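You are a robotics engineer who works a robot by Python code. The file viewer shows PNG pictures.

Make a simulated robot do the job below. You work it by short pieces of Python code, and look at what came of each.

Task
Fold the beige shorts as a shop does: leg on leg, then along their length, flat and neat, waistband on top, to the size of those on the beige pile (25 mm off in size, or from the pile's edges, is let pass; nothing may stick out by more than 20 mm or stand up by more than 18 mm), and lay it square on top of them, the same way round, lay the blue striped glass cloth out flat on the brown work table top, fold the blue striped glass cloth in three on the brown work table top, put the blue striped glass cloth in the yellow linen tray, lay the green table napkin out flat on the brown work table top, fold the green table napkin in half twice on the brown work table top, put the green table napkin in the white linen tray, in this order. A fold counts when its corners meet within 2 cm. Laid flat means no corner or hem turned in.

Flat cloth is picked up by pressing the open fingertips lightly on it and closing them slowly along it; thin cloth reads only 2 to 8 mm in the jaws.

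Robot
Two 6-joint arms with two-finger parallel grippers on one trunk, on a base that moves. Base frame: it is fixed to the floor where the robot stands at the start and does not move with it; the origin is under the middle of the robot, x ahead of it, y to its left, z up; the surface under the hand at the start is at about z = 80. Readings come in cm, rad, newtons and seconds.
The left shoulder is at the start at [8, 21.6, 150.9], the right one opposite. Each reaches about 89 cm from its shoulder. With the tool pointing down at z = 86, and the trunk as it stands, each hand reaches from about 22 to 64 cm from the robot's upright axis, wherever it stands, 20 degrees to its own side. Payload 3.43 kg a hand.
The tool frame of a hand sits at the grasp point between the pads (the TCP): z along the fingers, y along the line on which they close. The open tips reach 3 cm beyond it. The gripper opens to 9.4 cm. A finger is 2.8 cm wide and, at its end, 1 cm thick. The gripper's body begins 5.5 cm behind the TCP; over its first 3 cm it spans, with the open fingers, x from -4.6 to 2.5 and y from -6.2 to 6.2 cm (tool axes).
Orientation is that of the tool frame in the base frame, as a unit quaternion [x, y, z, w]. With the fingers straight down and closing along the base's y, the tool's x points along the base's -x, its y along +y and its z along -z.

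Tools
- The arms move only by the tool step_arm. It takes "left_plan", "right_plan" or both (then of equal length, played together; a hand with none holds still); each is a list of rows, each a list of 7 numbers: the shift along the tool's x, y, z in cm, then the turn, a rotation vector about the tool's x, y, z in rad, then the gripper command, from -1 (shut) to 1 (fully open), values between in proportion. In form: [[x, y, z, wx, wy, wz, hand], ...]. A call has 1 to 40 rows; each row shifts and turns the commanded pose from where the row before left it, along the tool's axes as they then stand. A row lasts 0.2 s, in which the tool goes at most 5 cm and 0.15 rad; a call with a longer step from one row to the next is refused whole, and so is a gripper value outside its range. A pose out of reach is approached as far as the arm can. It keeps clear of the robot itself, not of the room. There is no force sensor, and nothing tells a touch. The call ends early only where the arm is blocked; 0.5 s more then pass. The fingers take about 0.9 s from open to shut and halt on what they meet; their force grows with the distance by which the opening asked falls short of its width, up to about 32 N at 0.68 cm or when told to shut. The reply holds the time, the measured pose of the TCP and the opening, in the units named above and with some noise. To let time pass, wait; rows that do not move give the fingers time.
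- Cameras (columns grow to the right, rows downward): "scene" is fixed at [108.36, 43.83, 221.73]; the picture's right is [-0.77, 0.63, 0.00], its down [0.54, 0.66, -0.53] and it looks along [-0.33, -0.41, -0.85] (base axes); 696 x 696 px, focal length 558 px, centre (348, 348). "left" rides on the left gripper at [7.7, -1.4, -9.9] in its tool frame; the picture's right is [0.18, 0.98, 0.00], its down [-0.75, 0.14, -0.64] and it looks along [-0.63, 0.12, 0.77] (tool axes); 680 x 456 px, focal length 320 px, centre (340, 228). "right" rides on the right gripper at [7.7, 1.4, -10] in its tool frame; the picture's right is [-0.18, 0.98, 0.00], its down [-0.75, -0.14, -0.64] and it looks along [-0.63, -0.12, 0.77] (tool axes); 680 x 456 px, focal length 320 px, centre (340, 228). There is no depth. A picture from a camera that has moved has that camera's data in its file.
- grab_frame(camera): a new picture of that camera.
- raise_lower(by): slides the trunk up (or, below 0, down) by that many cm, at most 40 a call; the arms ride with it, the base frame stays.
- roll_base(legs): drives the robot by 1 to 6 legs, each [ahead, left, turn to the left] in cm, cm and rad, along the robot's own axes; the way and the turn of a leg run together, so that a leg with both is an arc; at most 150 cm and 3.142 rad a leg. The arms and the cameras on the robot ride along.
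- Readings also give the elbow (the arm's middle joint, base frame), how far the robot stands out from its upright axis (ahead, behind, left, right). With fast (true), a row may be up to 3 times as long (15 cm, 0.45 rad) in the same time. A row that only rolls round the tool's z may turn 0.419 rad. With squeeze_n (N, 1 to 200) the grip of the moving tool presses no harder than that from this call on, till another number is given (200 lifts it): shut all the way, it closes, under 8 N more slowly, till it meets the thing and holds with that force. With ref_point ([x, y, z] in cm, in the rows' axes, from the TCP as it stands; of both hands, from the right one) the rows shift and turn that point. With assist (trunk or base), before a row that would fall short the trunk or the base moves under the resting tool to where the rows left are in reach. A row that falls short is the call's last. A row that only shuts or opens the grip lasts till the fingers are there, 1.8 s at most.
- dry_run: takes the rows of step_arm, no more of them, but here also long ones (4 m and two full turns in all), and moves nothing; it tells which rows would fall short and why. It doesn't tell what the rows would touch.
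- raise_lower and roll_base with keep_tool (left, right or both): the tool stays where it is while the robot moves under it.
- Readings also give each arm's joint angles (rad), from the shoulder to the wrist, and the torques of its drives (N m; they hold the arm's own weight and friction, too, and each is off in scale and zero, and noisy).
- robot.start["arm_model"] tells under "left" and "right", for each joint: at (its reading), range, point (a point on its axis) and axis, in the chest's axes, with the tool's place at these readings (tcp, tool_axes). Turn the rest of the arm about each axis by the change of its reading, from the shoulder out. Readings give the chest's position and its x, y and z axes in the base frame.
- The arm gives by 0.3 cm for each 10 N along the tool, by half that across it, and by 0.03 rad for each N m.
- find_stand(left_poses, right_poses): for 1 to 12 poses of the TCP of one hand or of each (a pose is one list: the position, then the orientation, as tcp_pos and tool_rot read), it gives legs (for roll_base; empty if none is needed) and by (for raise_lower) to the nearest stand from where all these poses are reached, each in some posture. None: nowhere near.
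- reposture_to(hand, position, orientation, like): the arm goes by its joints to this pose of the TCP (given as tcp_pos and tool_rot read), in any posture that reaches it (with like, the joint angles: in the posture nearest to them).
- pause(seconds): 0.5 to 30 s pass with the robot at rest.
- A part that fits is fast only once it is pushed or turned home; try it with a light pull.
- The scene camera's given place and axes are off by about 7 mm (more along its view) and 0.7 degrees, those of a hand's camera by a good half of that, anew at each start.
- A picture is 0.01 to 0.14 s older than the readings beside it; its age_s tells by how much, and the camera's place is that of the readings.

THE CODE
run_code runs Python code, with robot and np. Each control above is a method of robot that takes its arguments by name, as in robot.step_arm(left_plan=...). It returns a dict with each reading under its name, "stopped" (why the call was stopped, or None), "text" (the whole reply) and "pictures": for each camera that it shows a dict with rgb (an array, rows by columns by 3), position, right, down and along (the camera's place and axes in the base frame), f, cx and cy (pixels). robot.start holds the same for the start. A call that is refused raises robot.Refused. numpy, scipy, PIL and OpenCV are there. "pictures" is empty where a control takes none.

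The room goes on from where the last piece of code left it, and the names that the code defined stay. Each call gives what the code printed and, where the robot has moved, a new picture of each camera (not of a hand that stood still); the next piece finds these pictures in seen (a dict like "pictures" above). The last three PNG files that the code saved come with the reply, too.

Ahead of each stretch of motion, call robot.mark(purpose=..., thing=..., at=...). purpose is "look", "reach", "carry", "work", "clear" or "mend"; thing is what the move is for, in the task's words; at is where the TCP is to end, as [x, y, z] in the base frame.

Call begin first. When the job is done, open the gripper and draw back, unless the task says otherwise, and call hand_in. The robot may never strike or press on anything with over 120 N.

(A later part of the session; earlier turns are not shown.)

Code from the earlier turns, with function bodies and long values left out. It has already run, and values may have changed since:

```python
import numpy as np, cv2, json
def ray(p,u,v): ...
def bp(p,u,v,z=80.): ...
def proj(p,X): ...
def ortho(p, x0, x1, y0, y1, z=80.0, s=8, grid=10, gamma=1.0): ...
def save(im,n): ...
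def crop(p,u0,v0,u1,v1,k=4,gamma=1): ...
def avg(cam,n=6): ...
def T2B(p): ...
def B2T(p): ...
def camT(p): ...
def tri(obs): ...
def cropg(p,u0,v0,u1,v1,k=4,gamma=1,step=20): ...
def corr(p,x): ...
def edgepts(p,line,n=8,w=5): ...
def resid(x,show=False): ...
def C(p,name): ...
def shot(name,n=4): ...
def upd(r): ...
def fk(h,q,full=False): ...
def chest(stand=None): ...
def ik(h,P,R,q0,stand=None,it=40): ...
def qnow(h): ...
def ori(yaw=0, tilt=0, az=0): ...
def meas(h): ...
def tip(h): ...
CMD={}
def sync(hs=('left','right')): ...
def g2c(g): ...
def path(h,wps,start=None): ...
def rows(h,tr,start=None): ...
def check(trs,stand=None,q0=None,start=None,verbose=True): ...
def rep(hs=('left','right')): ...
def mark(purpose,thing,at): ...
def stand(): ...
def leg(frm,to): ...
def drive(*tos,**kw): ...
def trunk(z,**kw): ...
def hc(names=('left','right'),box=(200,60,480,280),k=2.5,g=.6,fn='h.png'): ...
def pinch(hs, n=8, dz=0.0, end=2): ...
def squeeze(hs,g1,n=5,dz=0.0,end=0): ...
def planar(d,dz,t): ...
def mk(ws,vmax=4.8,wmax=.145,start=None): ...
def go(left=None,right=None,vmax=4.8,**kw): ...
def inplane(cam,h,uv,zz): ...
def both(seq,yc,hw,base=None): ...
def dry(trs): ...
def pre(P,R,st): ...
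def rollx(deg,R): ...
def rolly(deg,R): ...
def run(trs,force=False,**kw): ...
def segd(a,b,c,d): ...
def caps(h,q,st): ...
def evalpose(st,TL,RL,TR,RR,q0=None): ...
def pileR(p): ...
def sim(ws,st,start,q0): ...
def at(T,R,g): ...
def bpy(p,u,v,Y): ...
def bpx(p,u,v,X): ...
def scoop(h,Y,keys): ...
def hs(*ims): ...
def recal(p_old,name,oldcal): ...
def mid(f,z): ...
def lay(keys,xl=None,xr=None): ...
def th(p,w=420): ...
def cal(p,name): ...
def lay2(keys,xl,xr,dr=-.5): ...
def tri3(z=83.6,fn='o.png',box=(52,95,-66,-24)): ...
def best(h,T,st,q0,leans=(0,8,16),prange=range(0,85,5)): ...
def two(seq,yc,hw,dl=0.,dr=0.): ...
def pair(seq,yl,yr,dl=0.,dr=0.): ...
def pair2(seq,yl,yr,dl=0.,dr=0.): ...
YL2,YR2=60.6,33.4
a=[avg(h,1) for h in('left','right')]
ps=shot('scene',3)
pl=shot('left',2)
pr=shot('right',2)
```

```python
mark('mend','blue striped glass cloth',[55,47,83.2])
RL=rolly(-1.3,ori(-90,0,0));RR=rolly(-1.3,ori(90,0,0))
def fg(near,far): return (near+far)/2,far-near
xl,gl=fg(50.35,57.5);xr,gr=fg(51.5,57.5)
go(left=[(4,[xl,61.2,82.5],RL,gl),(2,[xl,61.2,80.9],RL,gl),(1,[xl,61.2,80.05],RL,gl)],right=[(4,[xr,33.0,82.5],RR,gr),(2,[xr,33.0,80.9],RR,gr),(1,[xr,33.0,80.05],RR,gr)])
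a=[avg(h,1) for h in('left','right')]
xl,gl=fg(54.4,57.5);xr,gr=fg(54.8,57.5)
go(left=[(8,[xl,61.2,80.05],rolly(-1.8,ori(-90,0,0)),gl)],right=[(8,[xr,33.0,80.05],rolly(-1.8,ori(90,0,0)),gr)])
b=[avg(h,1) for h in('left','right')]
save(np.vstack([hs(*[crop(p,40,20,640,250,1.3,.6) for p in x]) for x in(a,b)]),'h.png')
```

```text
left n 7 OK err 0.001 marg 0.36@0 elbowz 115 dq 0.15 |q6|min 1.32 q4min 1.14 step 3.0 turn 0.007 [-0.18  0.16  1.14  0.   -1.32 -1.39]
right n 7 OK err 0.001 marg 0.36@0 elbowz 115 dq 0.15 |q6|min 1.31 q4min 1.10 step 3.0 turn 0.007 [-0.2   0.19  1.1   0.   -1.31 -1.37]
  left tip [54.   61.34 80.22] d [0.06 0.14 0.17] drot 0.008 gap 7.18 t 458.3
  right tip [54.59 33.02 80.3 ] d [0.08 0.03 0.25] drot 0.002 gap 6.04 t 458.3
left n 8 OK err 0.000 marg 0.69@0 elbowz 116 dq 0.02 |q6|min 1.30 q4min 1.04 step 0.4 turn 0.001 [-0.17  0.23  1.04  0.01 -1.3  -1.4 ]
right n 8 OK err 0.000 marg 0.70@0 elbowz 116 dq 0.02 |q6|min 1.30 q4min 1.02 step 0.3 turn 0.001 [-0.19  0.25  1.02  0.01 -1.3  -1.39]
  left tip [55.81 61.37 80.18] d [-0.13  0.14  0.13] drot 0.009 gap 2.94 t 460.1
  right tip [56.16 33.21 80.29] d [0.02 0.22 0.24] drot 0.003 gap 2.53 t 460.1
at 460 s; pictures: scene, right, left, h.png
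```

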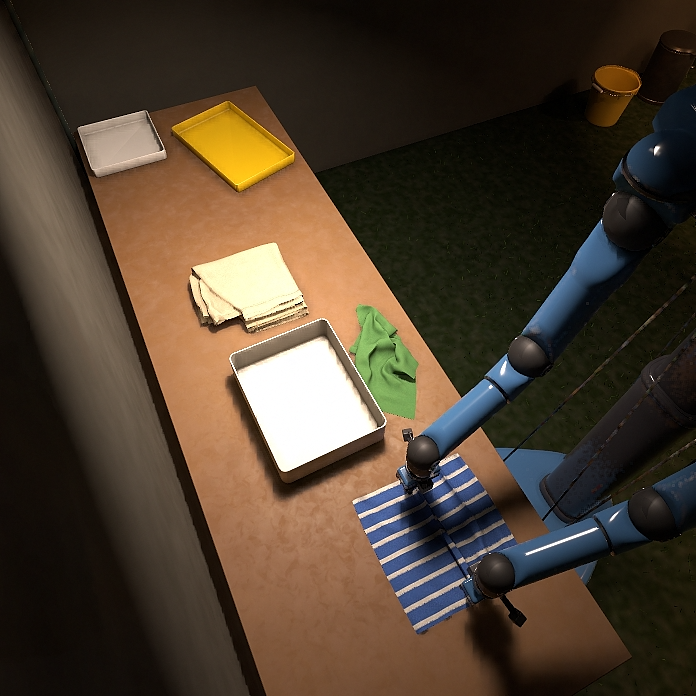

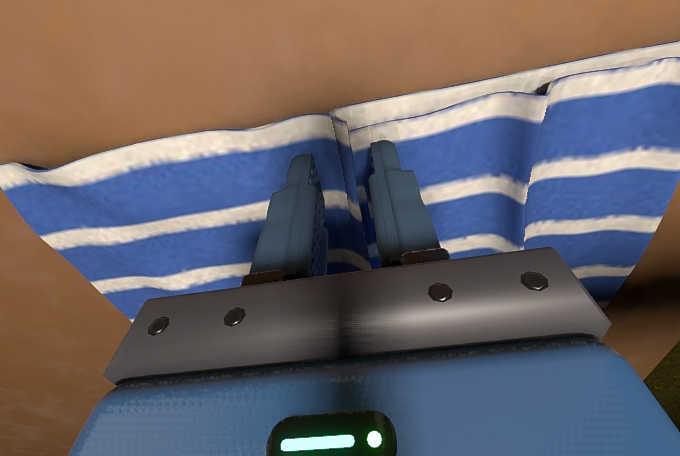

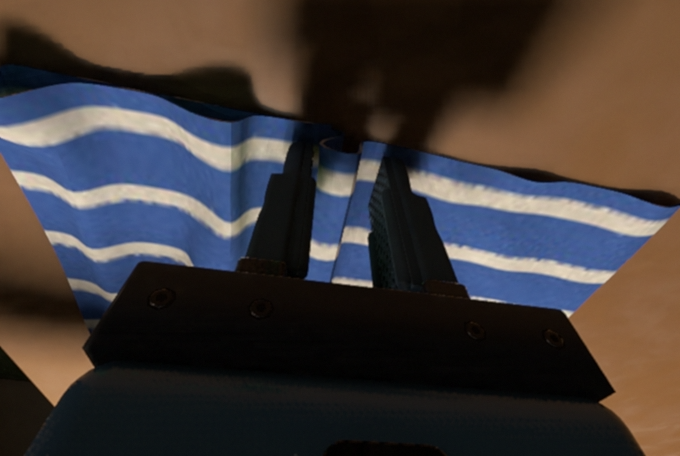

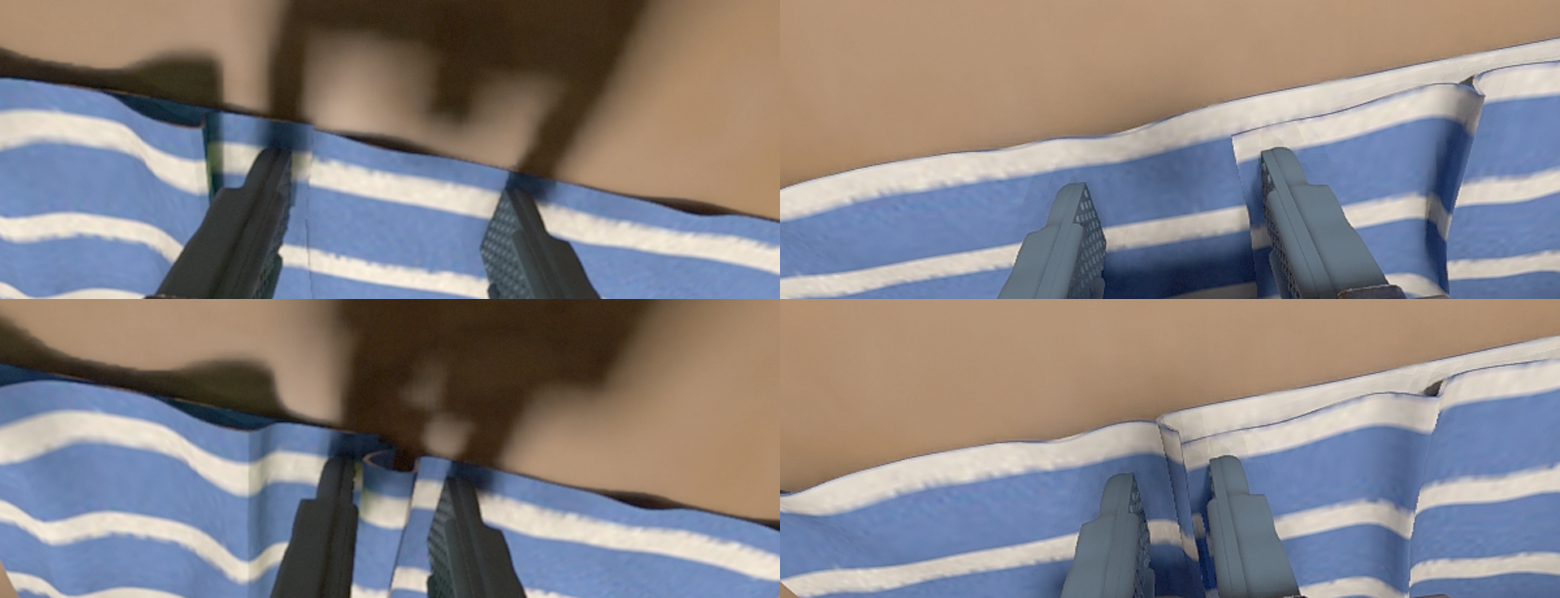

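```python
xl,gl=fg(50.1,57.5);xr,gr=fg(51.3,57.5)
go(left=[(8,[xl,61.2,80.05],rolly(-1.3,ori(-90,0,0)),gl),(1,[xl-.1,61.2,80.05],None,gl),(2,[xl-.1,61.2,83],None,gl),(3,[47,61.0,85],ori(-90,0,0),5.4)],
   right=[(8,[xr,33.0,80.05],rolly(-1.3,ori(90,0,0)),gr),(1,[xr-.1,33.0,80.05],None,gr),(2,[xr-.1,33.0,83],None,gr),(3,[47,33.2,85],ori(90,0,0),5.4)])
ps=shot('scene',3);pl=shot('left',2);pr=shot('right',2)
save(ortho(ps,28,82,22,72,80.4,s=16,grid=5),'o.png')
save(hs(ortho(pl,34,66,52,68,80.4,s=28,grid=2,gamma=.6),ortho(pr,34,66,26,42,80.4,s=28,grid=2,gamma=.7)),'a.png')
```

```text
left n 14 OK err 0.000 marg 0.51@13 elbowz 114 dq 0.14 |q6|min 1.30 q4min 1.04 step 3.3 turn 0.009 [-0.22 -0.09  1.59  0.   -1.5  -1.34]
right n 14 OK err 0.000 marg 0.51@13 elbowz 114 dq 0.15 |q6|min 1.29 q4min 1.01 step 3.6 turn 0.009 [-0.26 -0.08  1.58  0.   -1.5  -1.32]
  left tip [46.88 61.35 84.99] d [-0.11  0.35 -0.01] drot 0.003 gap 5.34 t 464.4
  right tip [47.12 33.05 85.07] d [ 0.12 -0.15  0.07] drot 0.003 gap 5.38 t 464.4
at 464 s; pictures: scene, right, left, o.png, a.png
```

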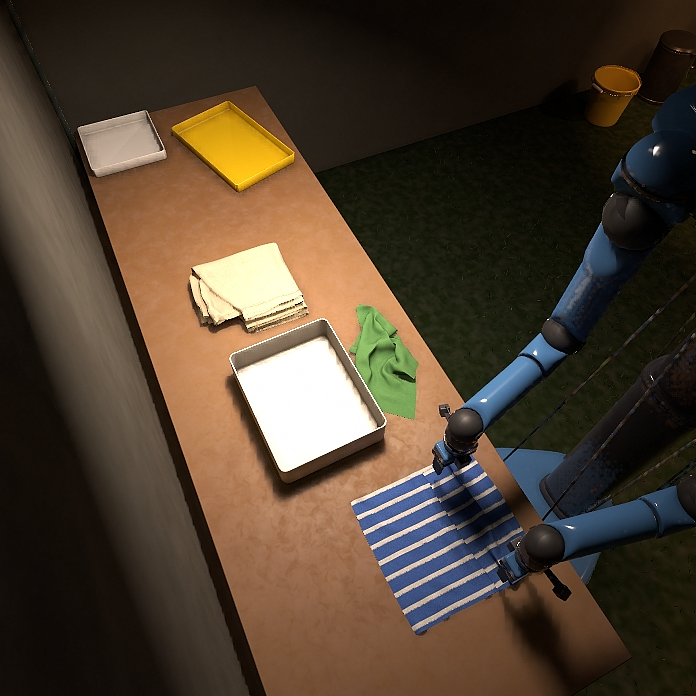

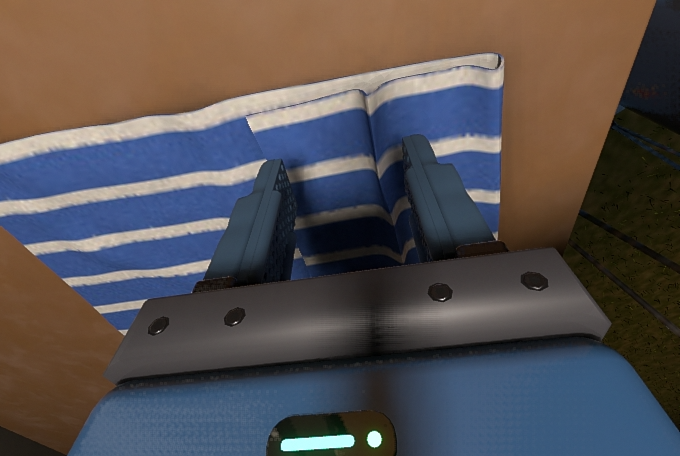

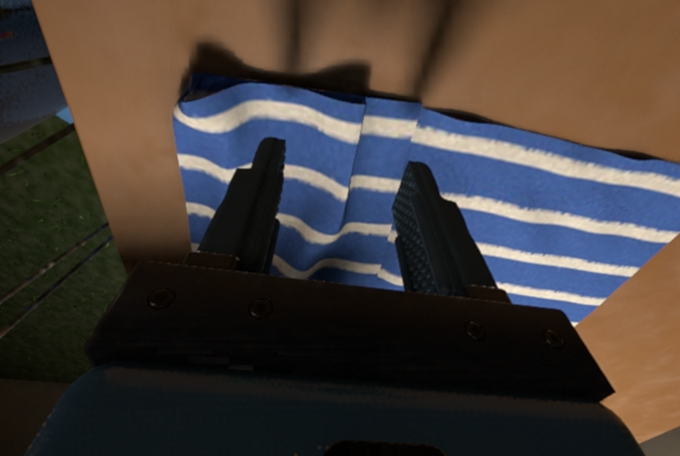

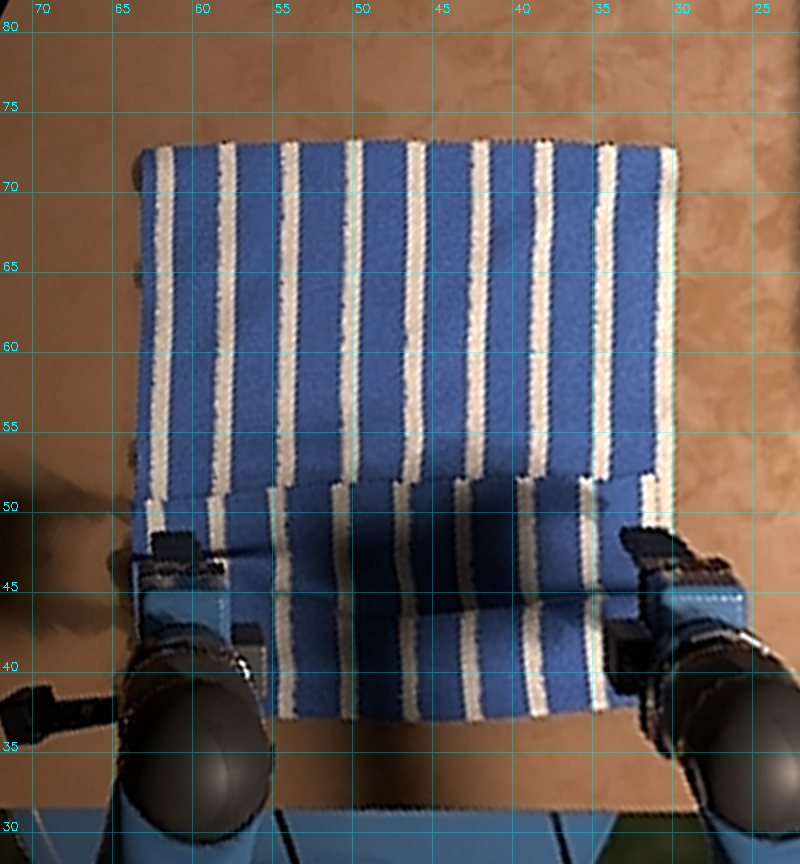

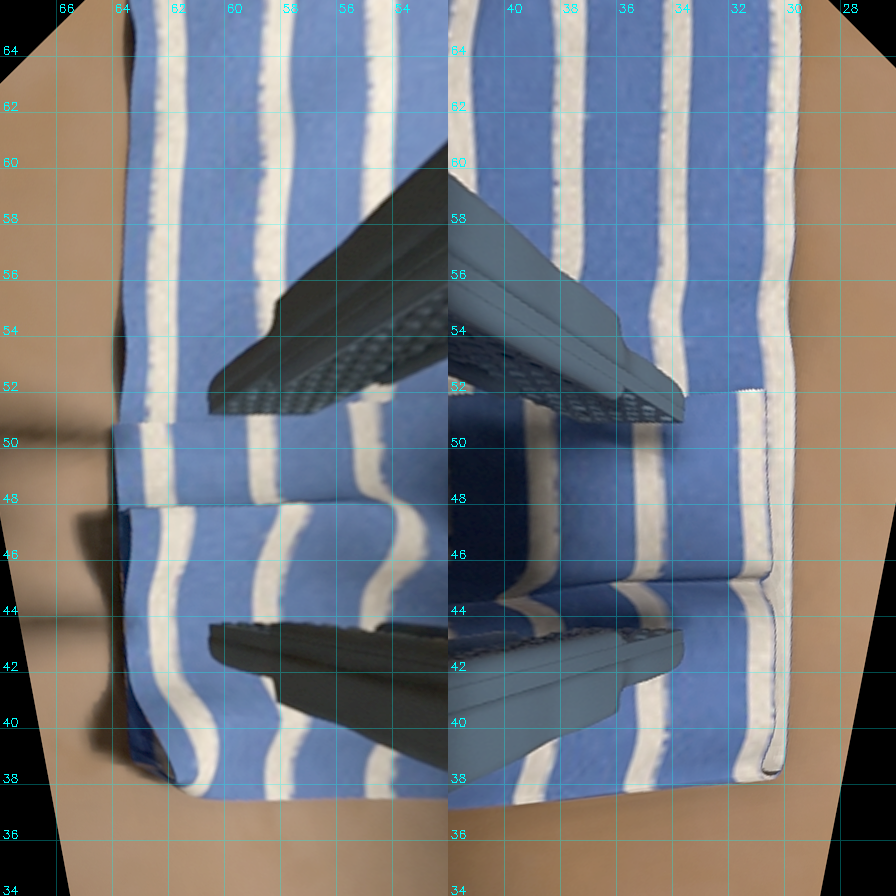

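```python
mark('mend','blue striped glass cloth',[48.5,47,83.2])
RL=ori(-90,0,0);RR=ori(90,0,0)
xl,gl=fg(44.0,49.4);xr,gr=fg(43.9,50.0)
go(left=[(3,[xl,61.0,81.2],RL,gl),(2,[xl,61.0,80.05],RL,gl)],right=[(3,[xr,33.3,81.2],RR,gr),(2,[xr,33.3,80.05],RR,gr)])
xl,gl=fg(44.0,53.3);xr,gr=fg(43.9,53.1)
go(left=[(8,[xl,61.0,80.05],RL,gl),(1,[xl+.1,61.0,80.05],RL,gl)],right=[(8,[xr,33.3,80.05],RR,gr),(1,[xr+.1,33.3,80.05],RR,gr)])
b=[avg(h,1) for h in('left','right')]
save(hs(*[crop(p,40,20,640,250,1.3,.6) for p in b]),'h.png')
ps=shot('scene',3)
save(ortho(ps,28,82,22,72,80.4,s=16,grid=5),'o.png')
```

```text
left n 5 OK err 0.000 marg 0.53@0 elbowz 114 dq 0.06 |q6|min 1.34 q4min 1.41 step 1.7 turn 0.000 [-0.23 -0.07  1.41  0.   -1.34 -1.34]
right n 5 OK err 0.000 marg 0.53@0 elbowz 114 dq 0.07 |q6|min 1.34 q4min 1.39 step 1.7 turn 0.000 [-0.26 -0.05  1.39 -0.   -1.34 -1.31]
  left tip [46.62 61.07 80.31] d [-0.07  0.06  0.26] drot 0.004 gap 5.34 t 465.7
  right tip [46.93 33.35 80.23] d [-0.02  0.06  0.18] drot 0.004 gap 6.08 t 465.7
left n 9 OK err 0.000 marg 0.67@0 elbowz 114 dq 0.01 |q6|min 1.34 q4min 1.34 step 0.3 turn 0.000 [-0.22 -0.    1.34  0.   -1.34 -1.35]
right n 9 OK err 0.000 marg 0.67@0 elbowz 114 dq 0.01 |q6|min 1.33 q4min 1.33 step 0.3 turn 0.000 [-0.25  0.    1.33  0.   -1.33 -1.33]
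  left tip [48.71 61.24 80.25] d [-0.05  0.22  0.2 ] drot 0.005 gap 9.25 t 468.4
  right tip [48.48 33.29 80.25] d [-0.12  0.01  0.2 ] drot 0.008 gap 9.2 t 468.4
at 468 s; pictures: scene, right, left, h.png, o.png
```

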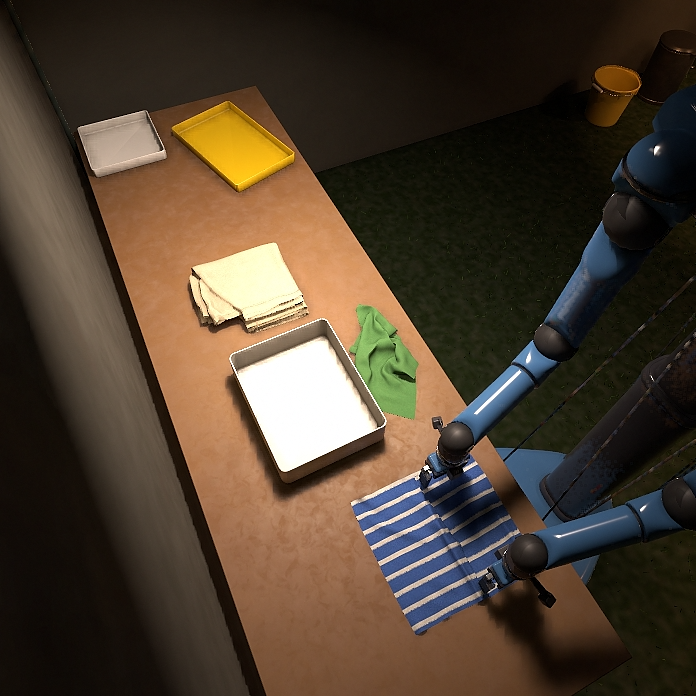

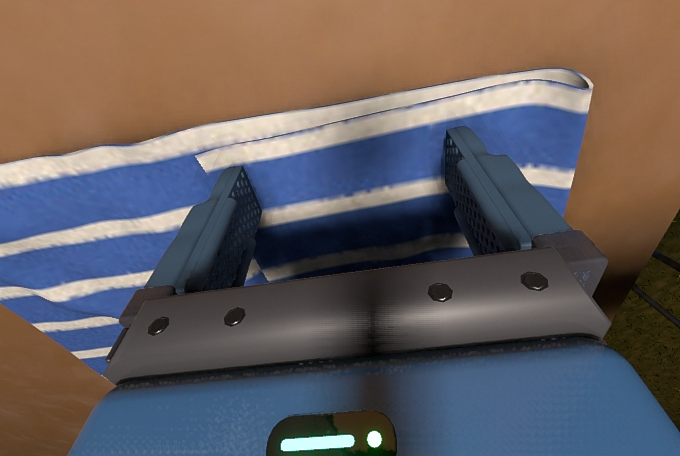

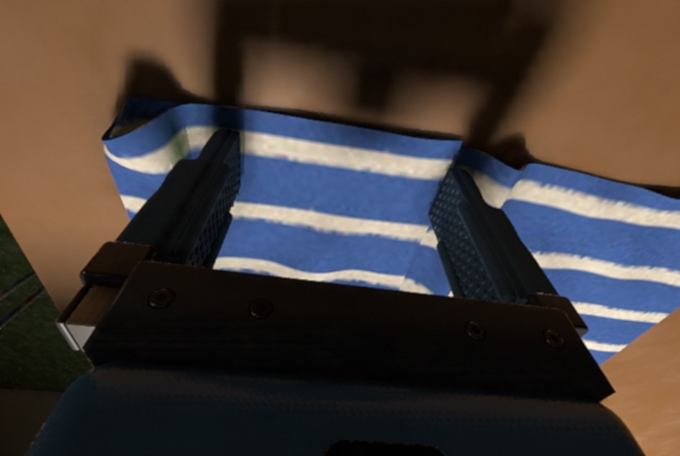

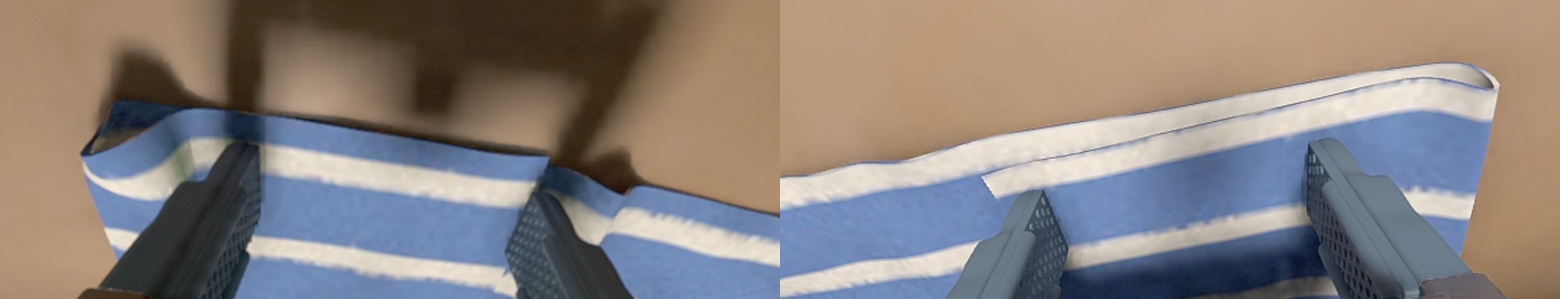

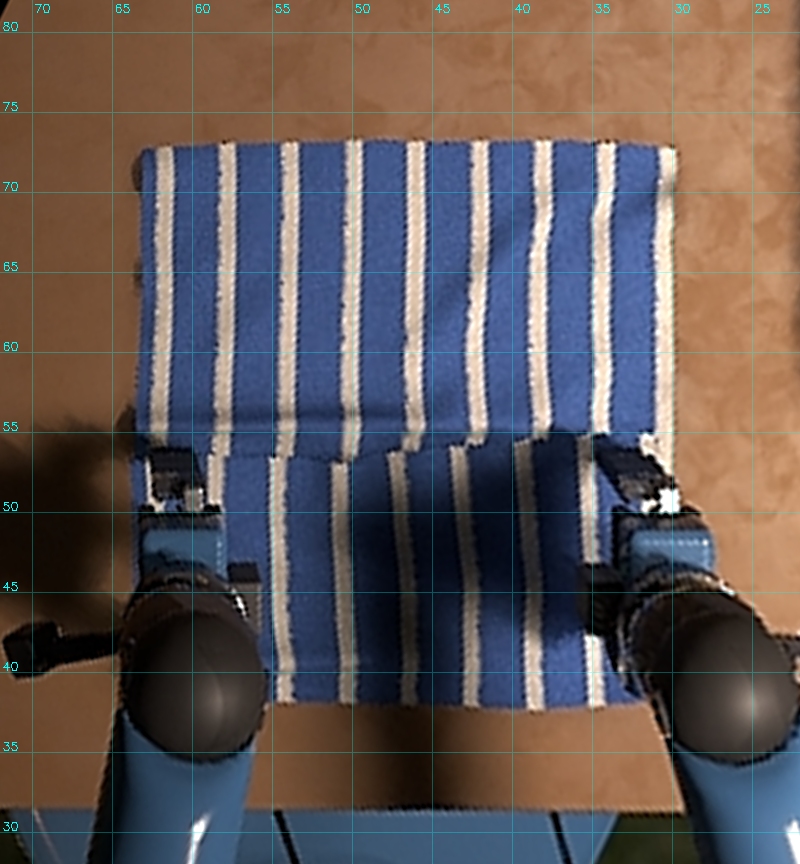

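```python
go(left=[(3,[46,61.0,85],None,8)],right=[(2,[48.8,33.3,83],None,8),(1,[50,33.3,85],None,8)])
ps=shot('scene',3);pl=shot('left',2);pr=shot('right',2)
save(ortho(ps,28,82,22,72,80.4,s=16,grid=5),'o.png')
save(hs(ortho(pl,34,66,52,68,80.4,s=28,grid=2,gamma=.6),ortho(pr,34,66,26,42,80.4,s=28,grid=2,gamma=.7)),'a.png')
```

```text
left n 3 OK err 0.000 marg 0.51@2 elbowz 114 dq 0.13 |q6|min 1.38 q4min 1.42 step 2.7 turn 0.000 [-0.24 -0.12  1.62  0.   -1.5  -1.33]
right n 3 OK err 0.001 marg 0.51@2 elbowz 115 dq 0.07 |q6|min 1.37 q4min 1.38 step 2.3 turn 0.000 [-0.24  0.    1.49  0.   -1.5  -1.34]
  left tip [46.07 61.23 85.21] d [0.08 0.23 0.21] drot 0.004 gap 7.97 t 470.7
  right tip [50.24 33.31 84.98] d [ 0.25  0.02 -0.02] drot 0.005 gap 8.01 t 470.7
at 471 s; pictures: scene, right, left, o.png, a.png
```

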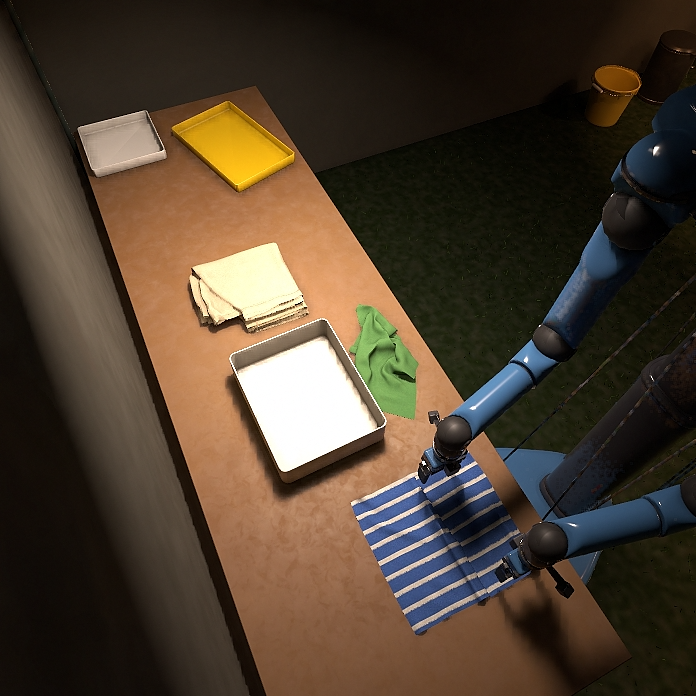

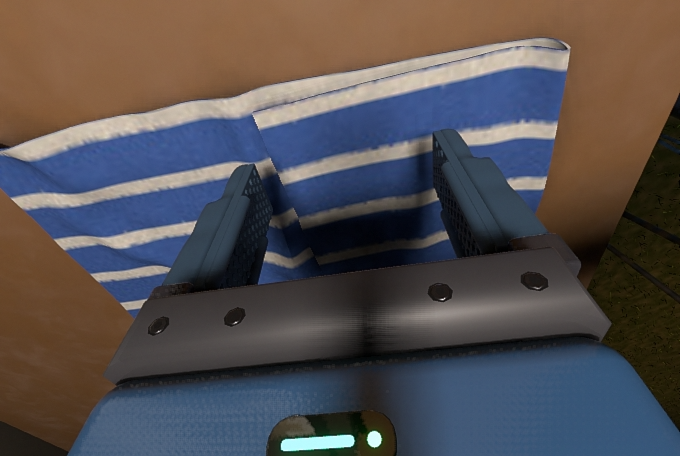

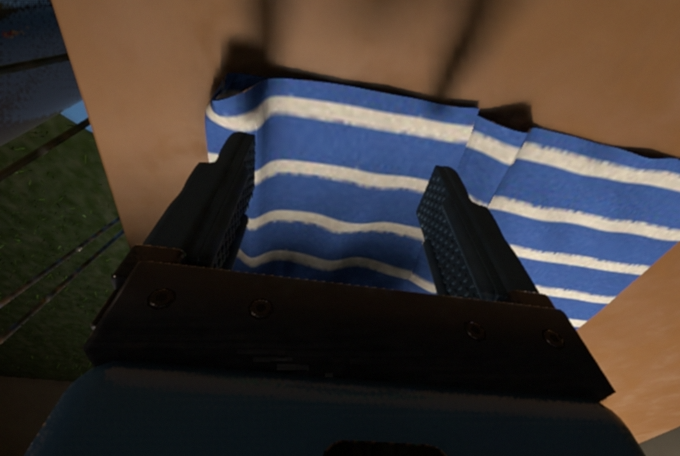

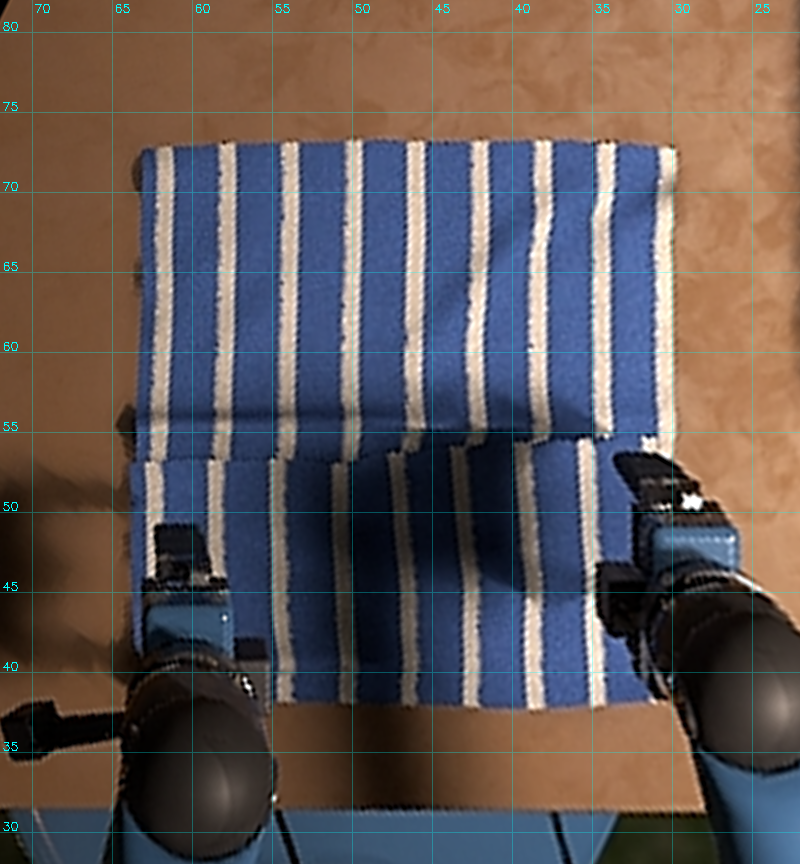

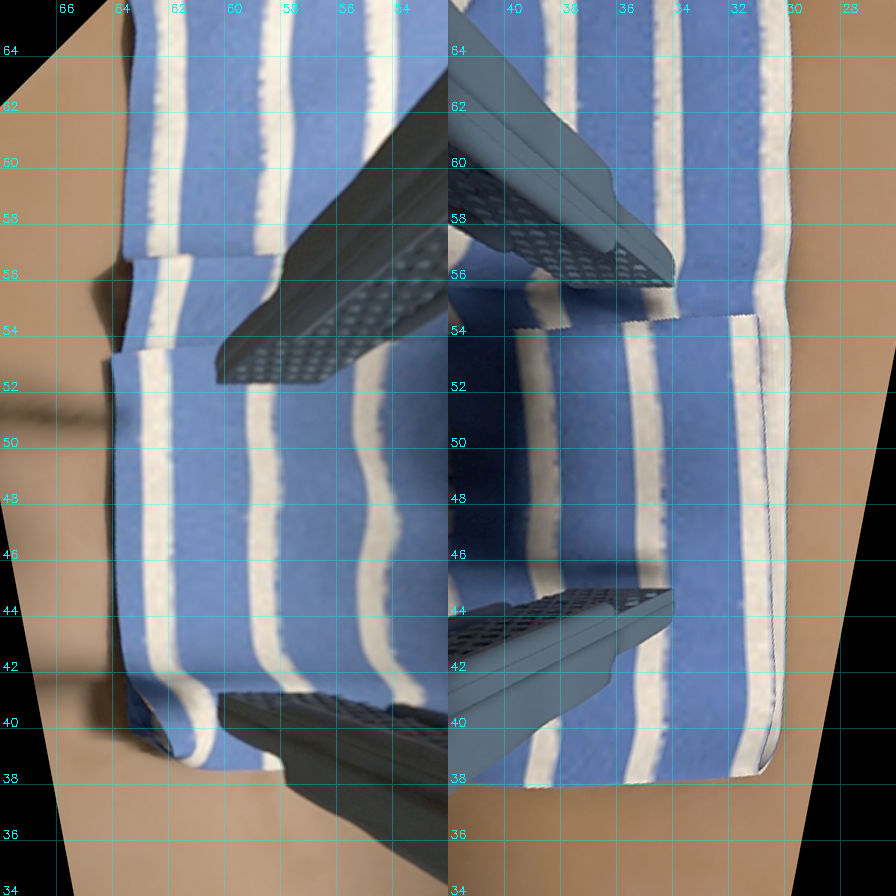

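```python
mark('mend','blue striped glass cloth',[45.3,61.2,83.2])
RL=ori(-90,0,0)
x0,g=fg(37.3,43.6);x1,_=fg(40.7,47.0);x2,g2=fg(40.7,50.0)
go(left=[(3,[x0,61.2,84],RL,g),(2,[x0,61.2,81.5],RL,g),(3,[x1-.5,61.2,81.0],RL,g),(2,[x1,61.2,80.05],RL,g)])
a=avg('left',1)
go(left=[(6,[x2,61.2,80.05],RL,g2),(1,[x2+.1,61.2,80.05],RL,g2),(3,[47.5,61.2,85],RL,8)])
ps=shot('scene',3);pl=shot('left',2)
save(hs(crop(a,40,20,640,250,1.3,.6),crop(pl,40,20,640,250,1.3,.6)),'h.png')
save(ortho(ps,28,82,22,72,80.4,s=16,grid=5),'o.png')
save(ortho(pl,34,66,52,68,80.4,s=28,grid=2,gamma=.6),'a.png')
```

```text
left n 10 OK err 0.001 marg 0.51@0 elbowz 114 dq 0.07 |q6|min 1.34 q4min 1.48 step 2.7 turn 0.000 [-0.24 -0.14  1.48  0.   -1.34 -1.32]
  left tip [44.02 61.34 80.35] d [0.16 0.13 0.3 ] drot 0.003 gap 6.23 t 473.1
left n 10 OK err 0.001 marg 0.51@9 elbowz 115 dq 0.08 |q6|min 1.34 q4min 1.43 step 2.6 turn 0.000 [-0.21 -0.08  1.58  0.   -1.5  -1.35]
  left tip [47.55 61.46 85.13] d [0.04 0.26 0.13] drot 0.003 gap 7.97 t 480.7
at 481 s; pictures: scene, left, h.png, o.png, a.png
```

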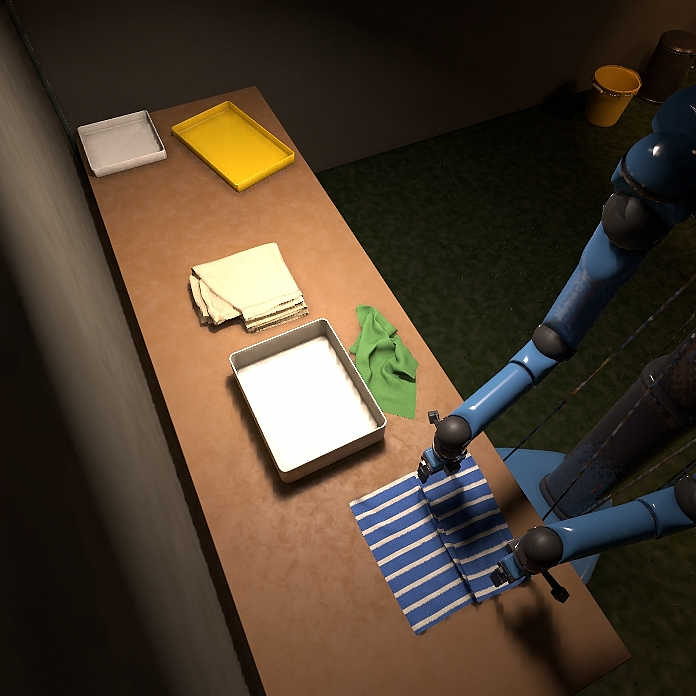

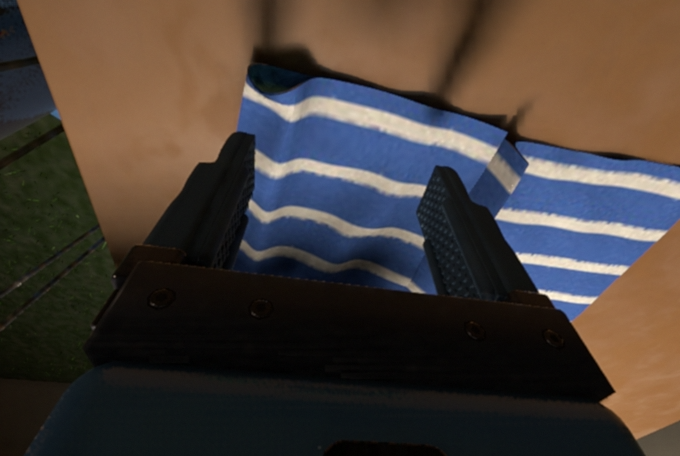

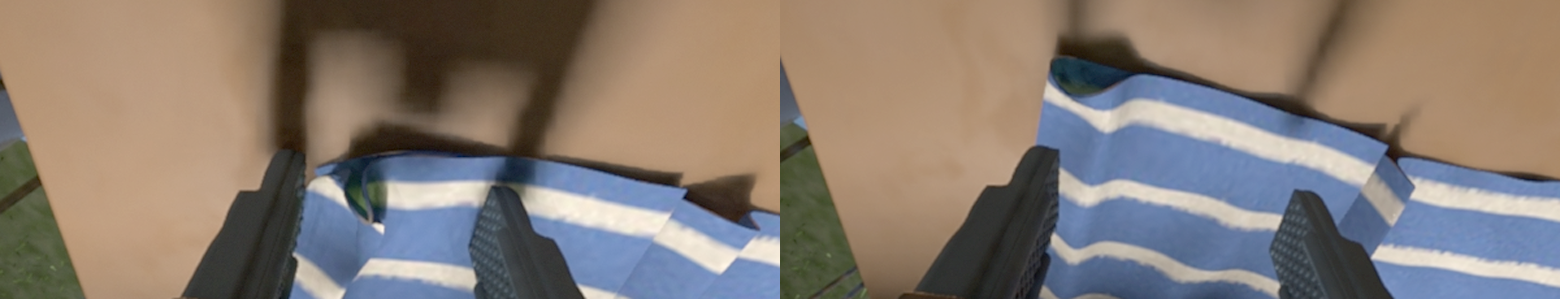

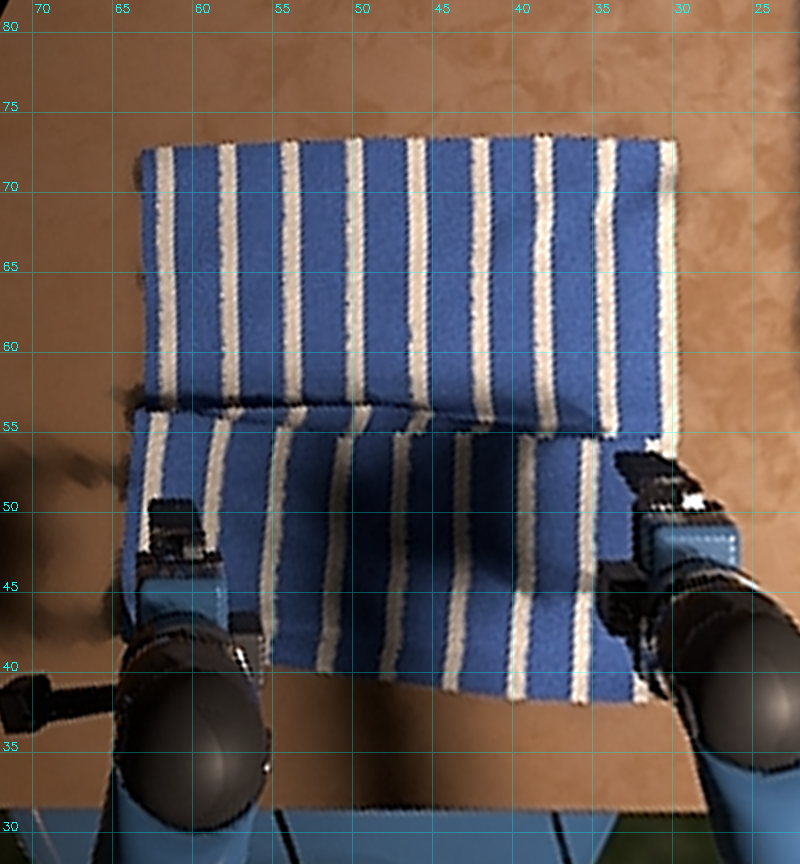

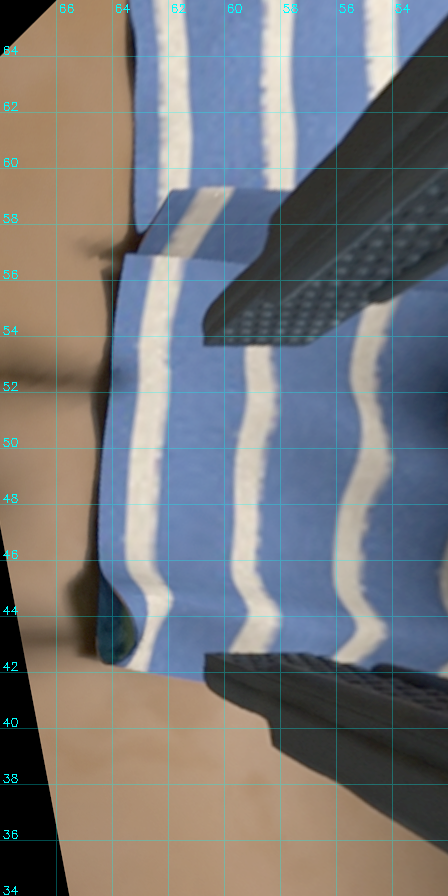

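```python
mark('mend','blue striped glass cloth',[41.5,61.5,83.2])
x0,g=fg(43.0,48.6)
go(left=[(2,[x0,61.7,83.2],RL,g),(3,[x0,61.7,80.05],RL,g),(7,[x0-4.9,61.1,80.05],RL,g)])
ps=shot('scene',3);pl=shot('left',2)
save(ortho(ps,28,82,22,72,80.4,s=16,grid=5),'o.png')
save(ortho(pl,34,66,52,68,80.4,s=28,grid=2,gamma=.6),'a.png')
```

```text
left n 12 OK err 0.001 marg 0.53@0 elbowz 114 dq 0.06 |q6|min 1.33 q4min 1.43 step 1.4 turn 0.000 [-0.28 -0.22  1.55  0.   -1.33 -1.28]
  left tip [41.2  61.21 80.32] d [0.29 0.11 0.27] drot 0.005 gap 5.56 t 483.5
at 484 s; pictures: scene, left, o.png, a.png
```

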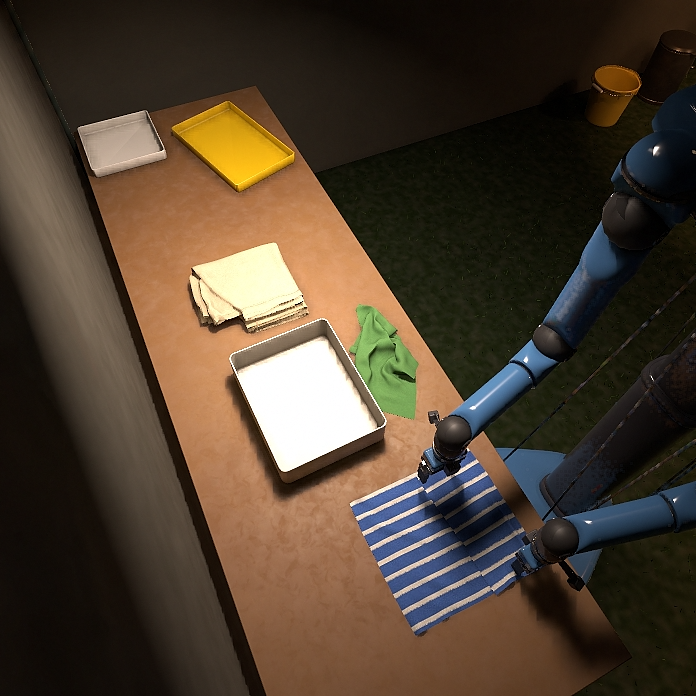

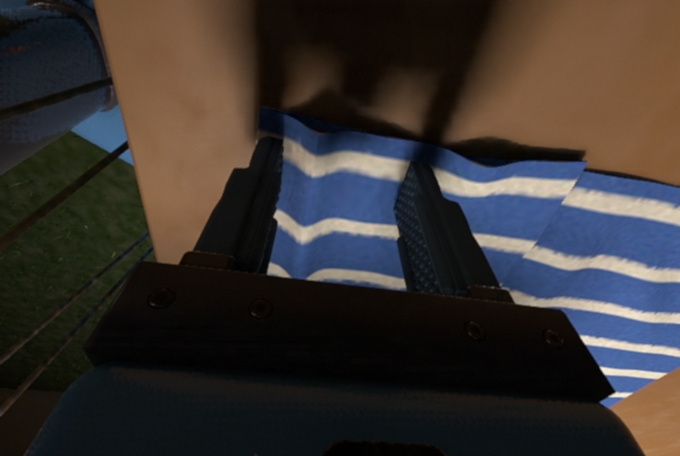

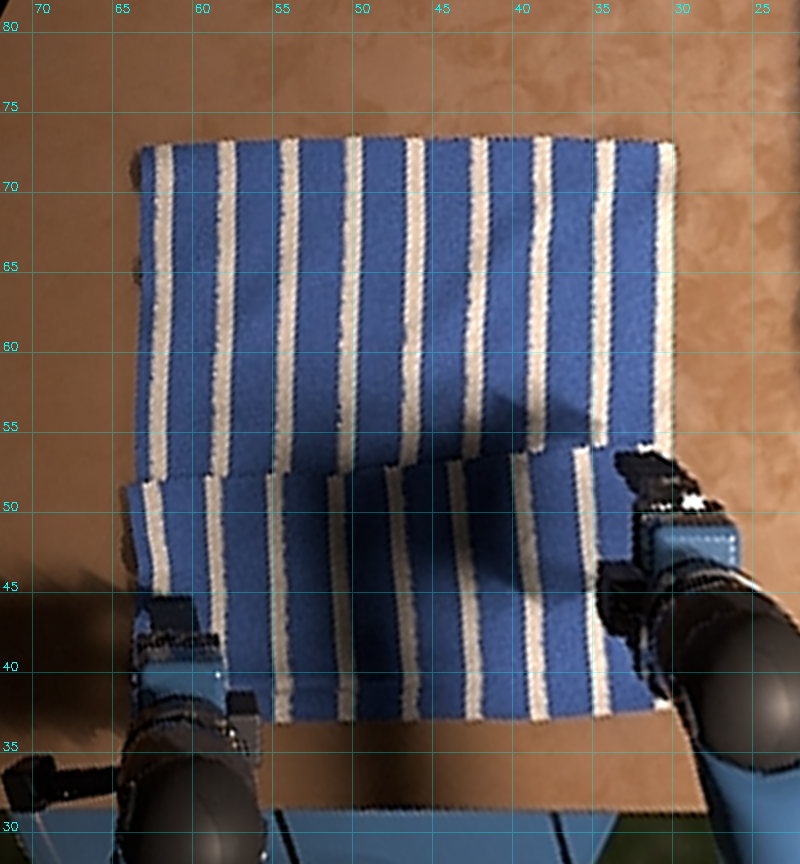

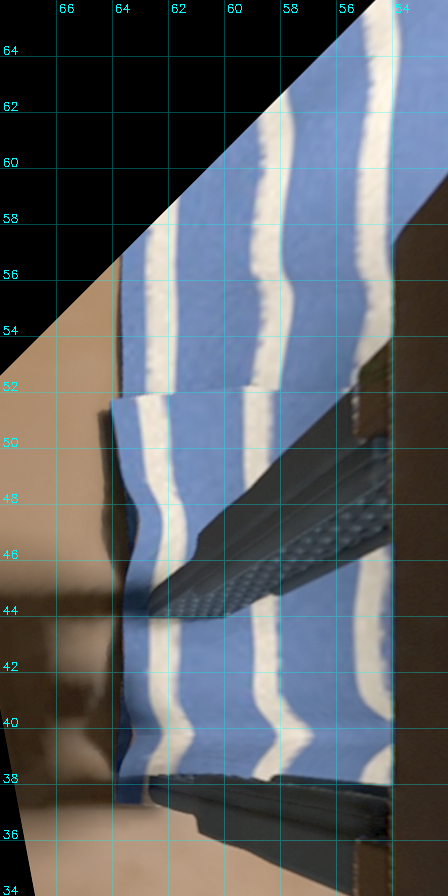

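```python
mark('mend','blue striped glass cloth',[48,61,83.2])
x0=CMD['left'][0][0]
go(left=[(5,[x0+1.2,61.1,80.05],RL,g+2.2),(1,[x0+1.3,61.1,80.05],RL,g+2.2),(2,[x0+1.6,61.1,83.3],RL,g+2.2),(3,[47.3,61.1,83.3],RL,6.0)])
pl=shot('left',2)
save(ortho(pl,34,66,52,68,80.4,s=28,grid=2,gamma=.6),'a.png')
```

```text
left n 11 OK err 0.001 marg 0.56@10 elbowz 114 dq 0.06 |q6|min 1.33 q4min 1.52 step 2.3 turn 0.000 [-0.22 -0.08  1.52  0.   -1.45 -1.34]
  left tip [47.55 61.36 83.19] d [ 0.24  0.25 -0.11] drot 0.005 gap 5.95 t 486.2
at 486 s; pictures: scene, left, a.png
```

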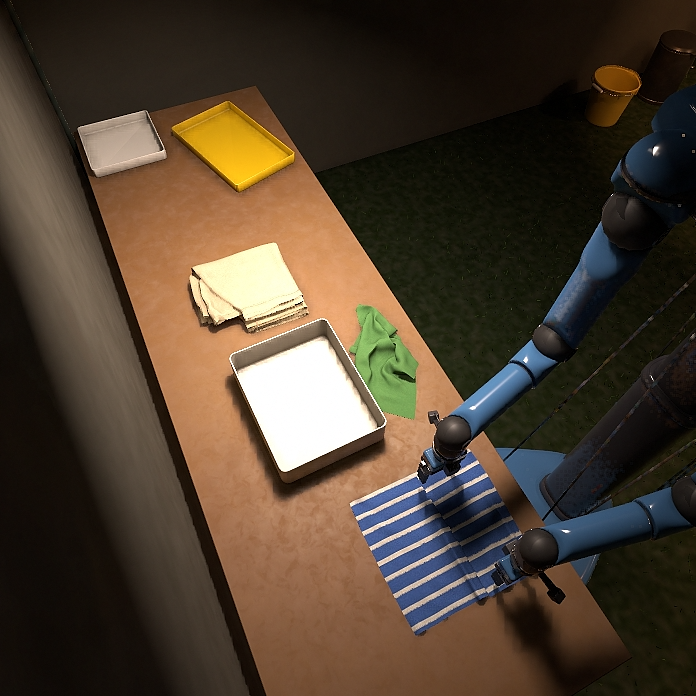

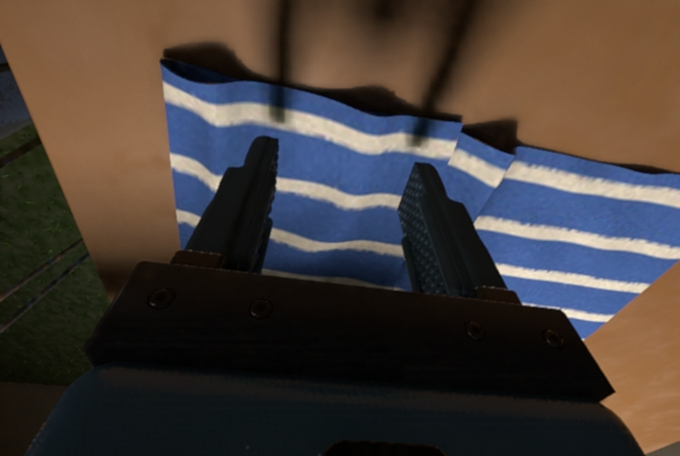

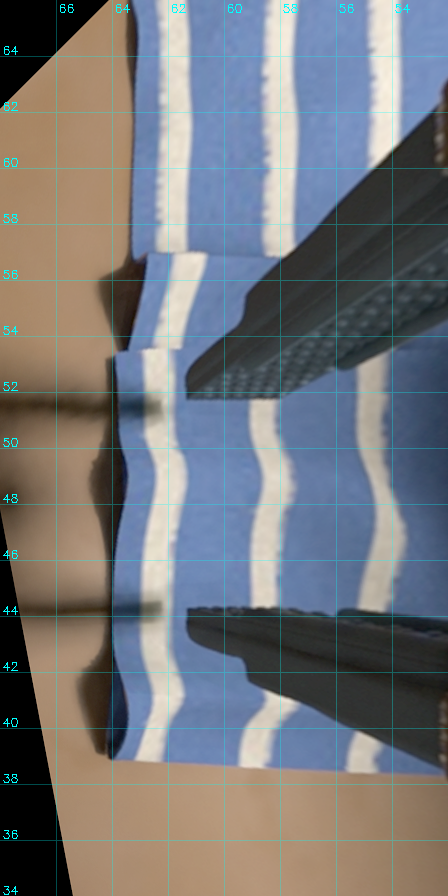

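```python
ps=shot('scene',4);pl=shot('left',2);pr=shot('right',2)
save(ortho(ps,28,82,22,72,80.3,s=16,grid=5),'o.png')
save(hs(ortho(pl,46,76,52,68,80.3,s=28,grid=2,gamma=.6),ortho(pr,46,76,26,42,80.3,s=28,grid=2,gamma=.7)),'a.png')
```

```text
at 486 s; pictures: o.png, a.png
```

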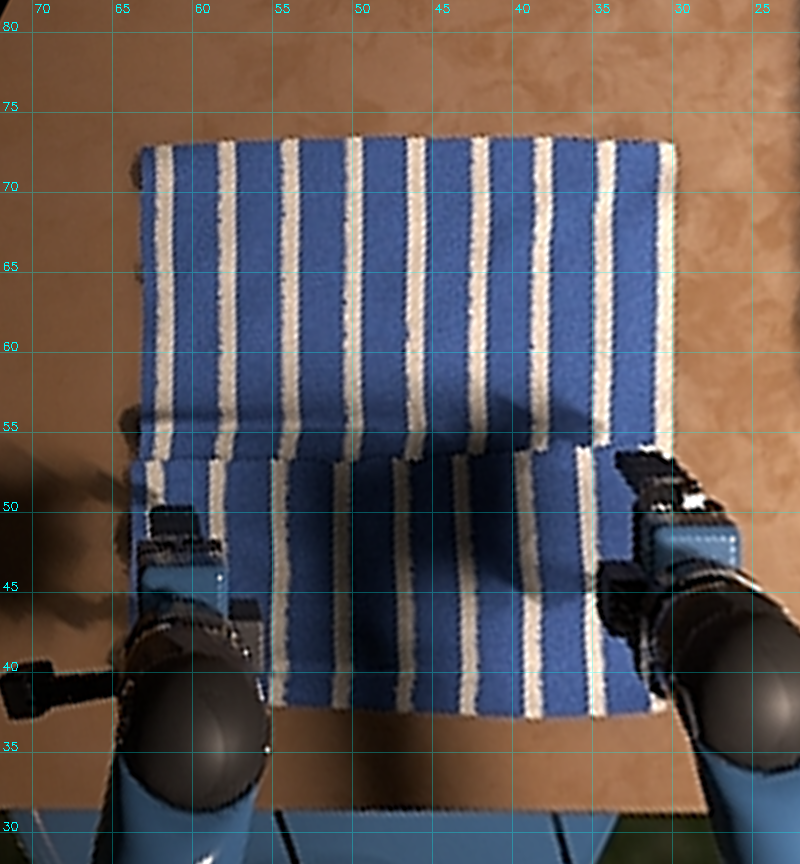

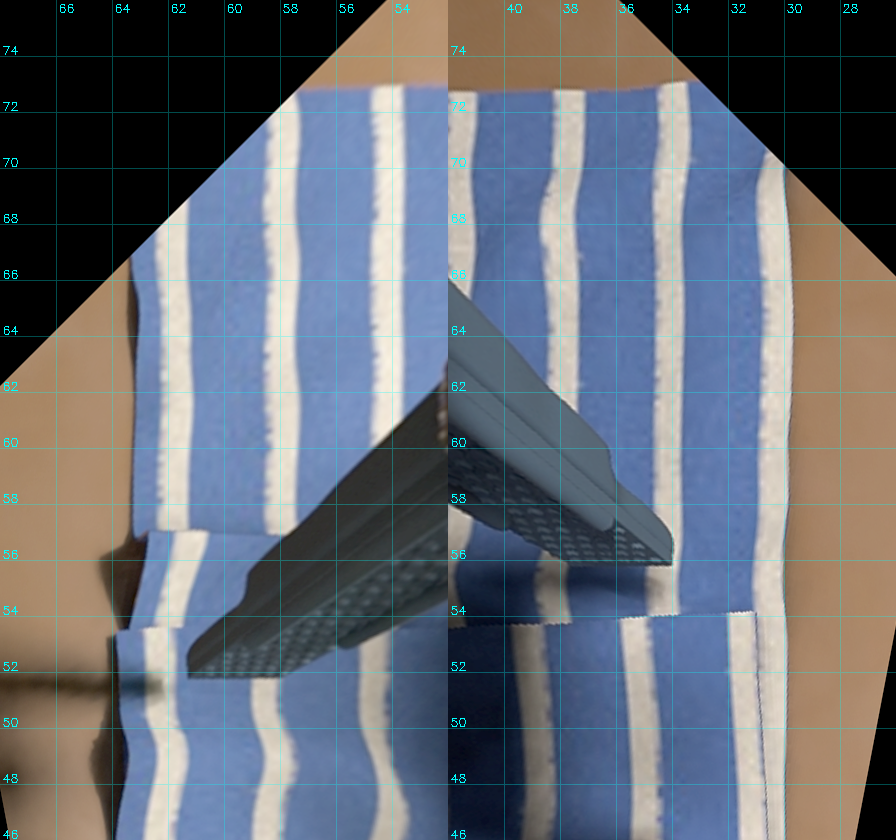

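```python
rep()
```

```text
  left tip [47.55 61.36 83.19] d [ 0.24  0.25 -0.11] drot 0.005 gap 5.95 t 486.2
  right tip [50.25 33.31 85.  ] d [0.26 0.02 0.  ] drot 0.006 gap 8.01 t 486.2
at 486 s; pictures: none, as the robot has not moved
```

```python
S=shot('scene',6);L=shot('left',4);Rr=shot('right',4)
save('a.png',ortho(S,25,105,10,90,80.3,10,5)) if False else None
```

```text
at 486 s; pictures: none, as the robot has not moved
```

```python
save(hs(S['rgb'],ortho(S,25,105,10,90,80.3,9,5)),'a.png');save(hs(L['rgb'],Rr['rgb']),'b.png')
save(ortho(S,20,112,-155,95,80.3,5,10),'c.png')
```

```text
at 486 s; pictures: a.png, b.png, c.png
```

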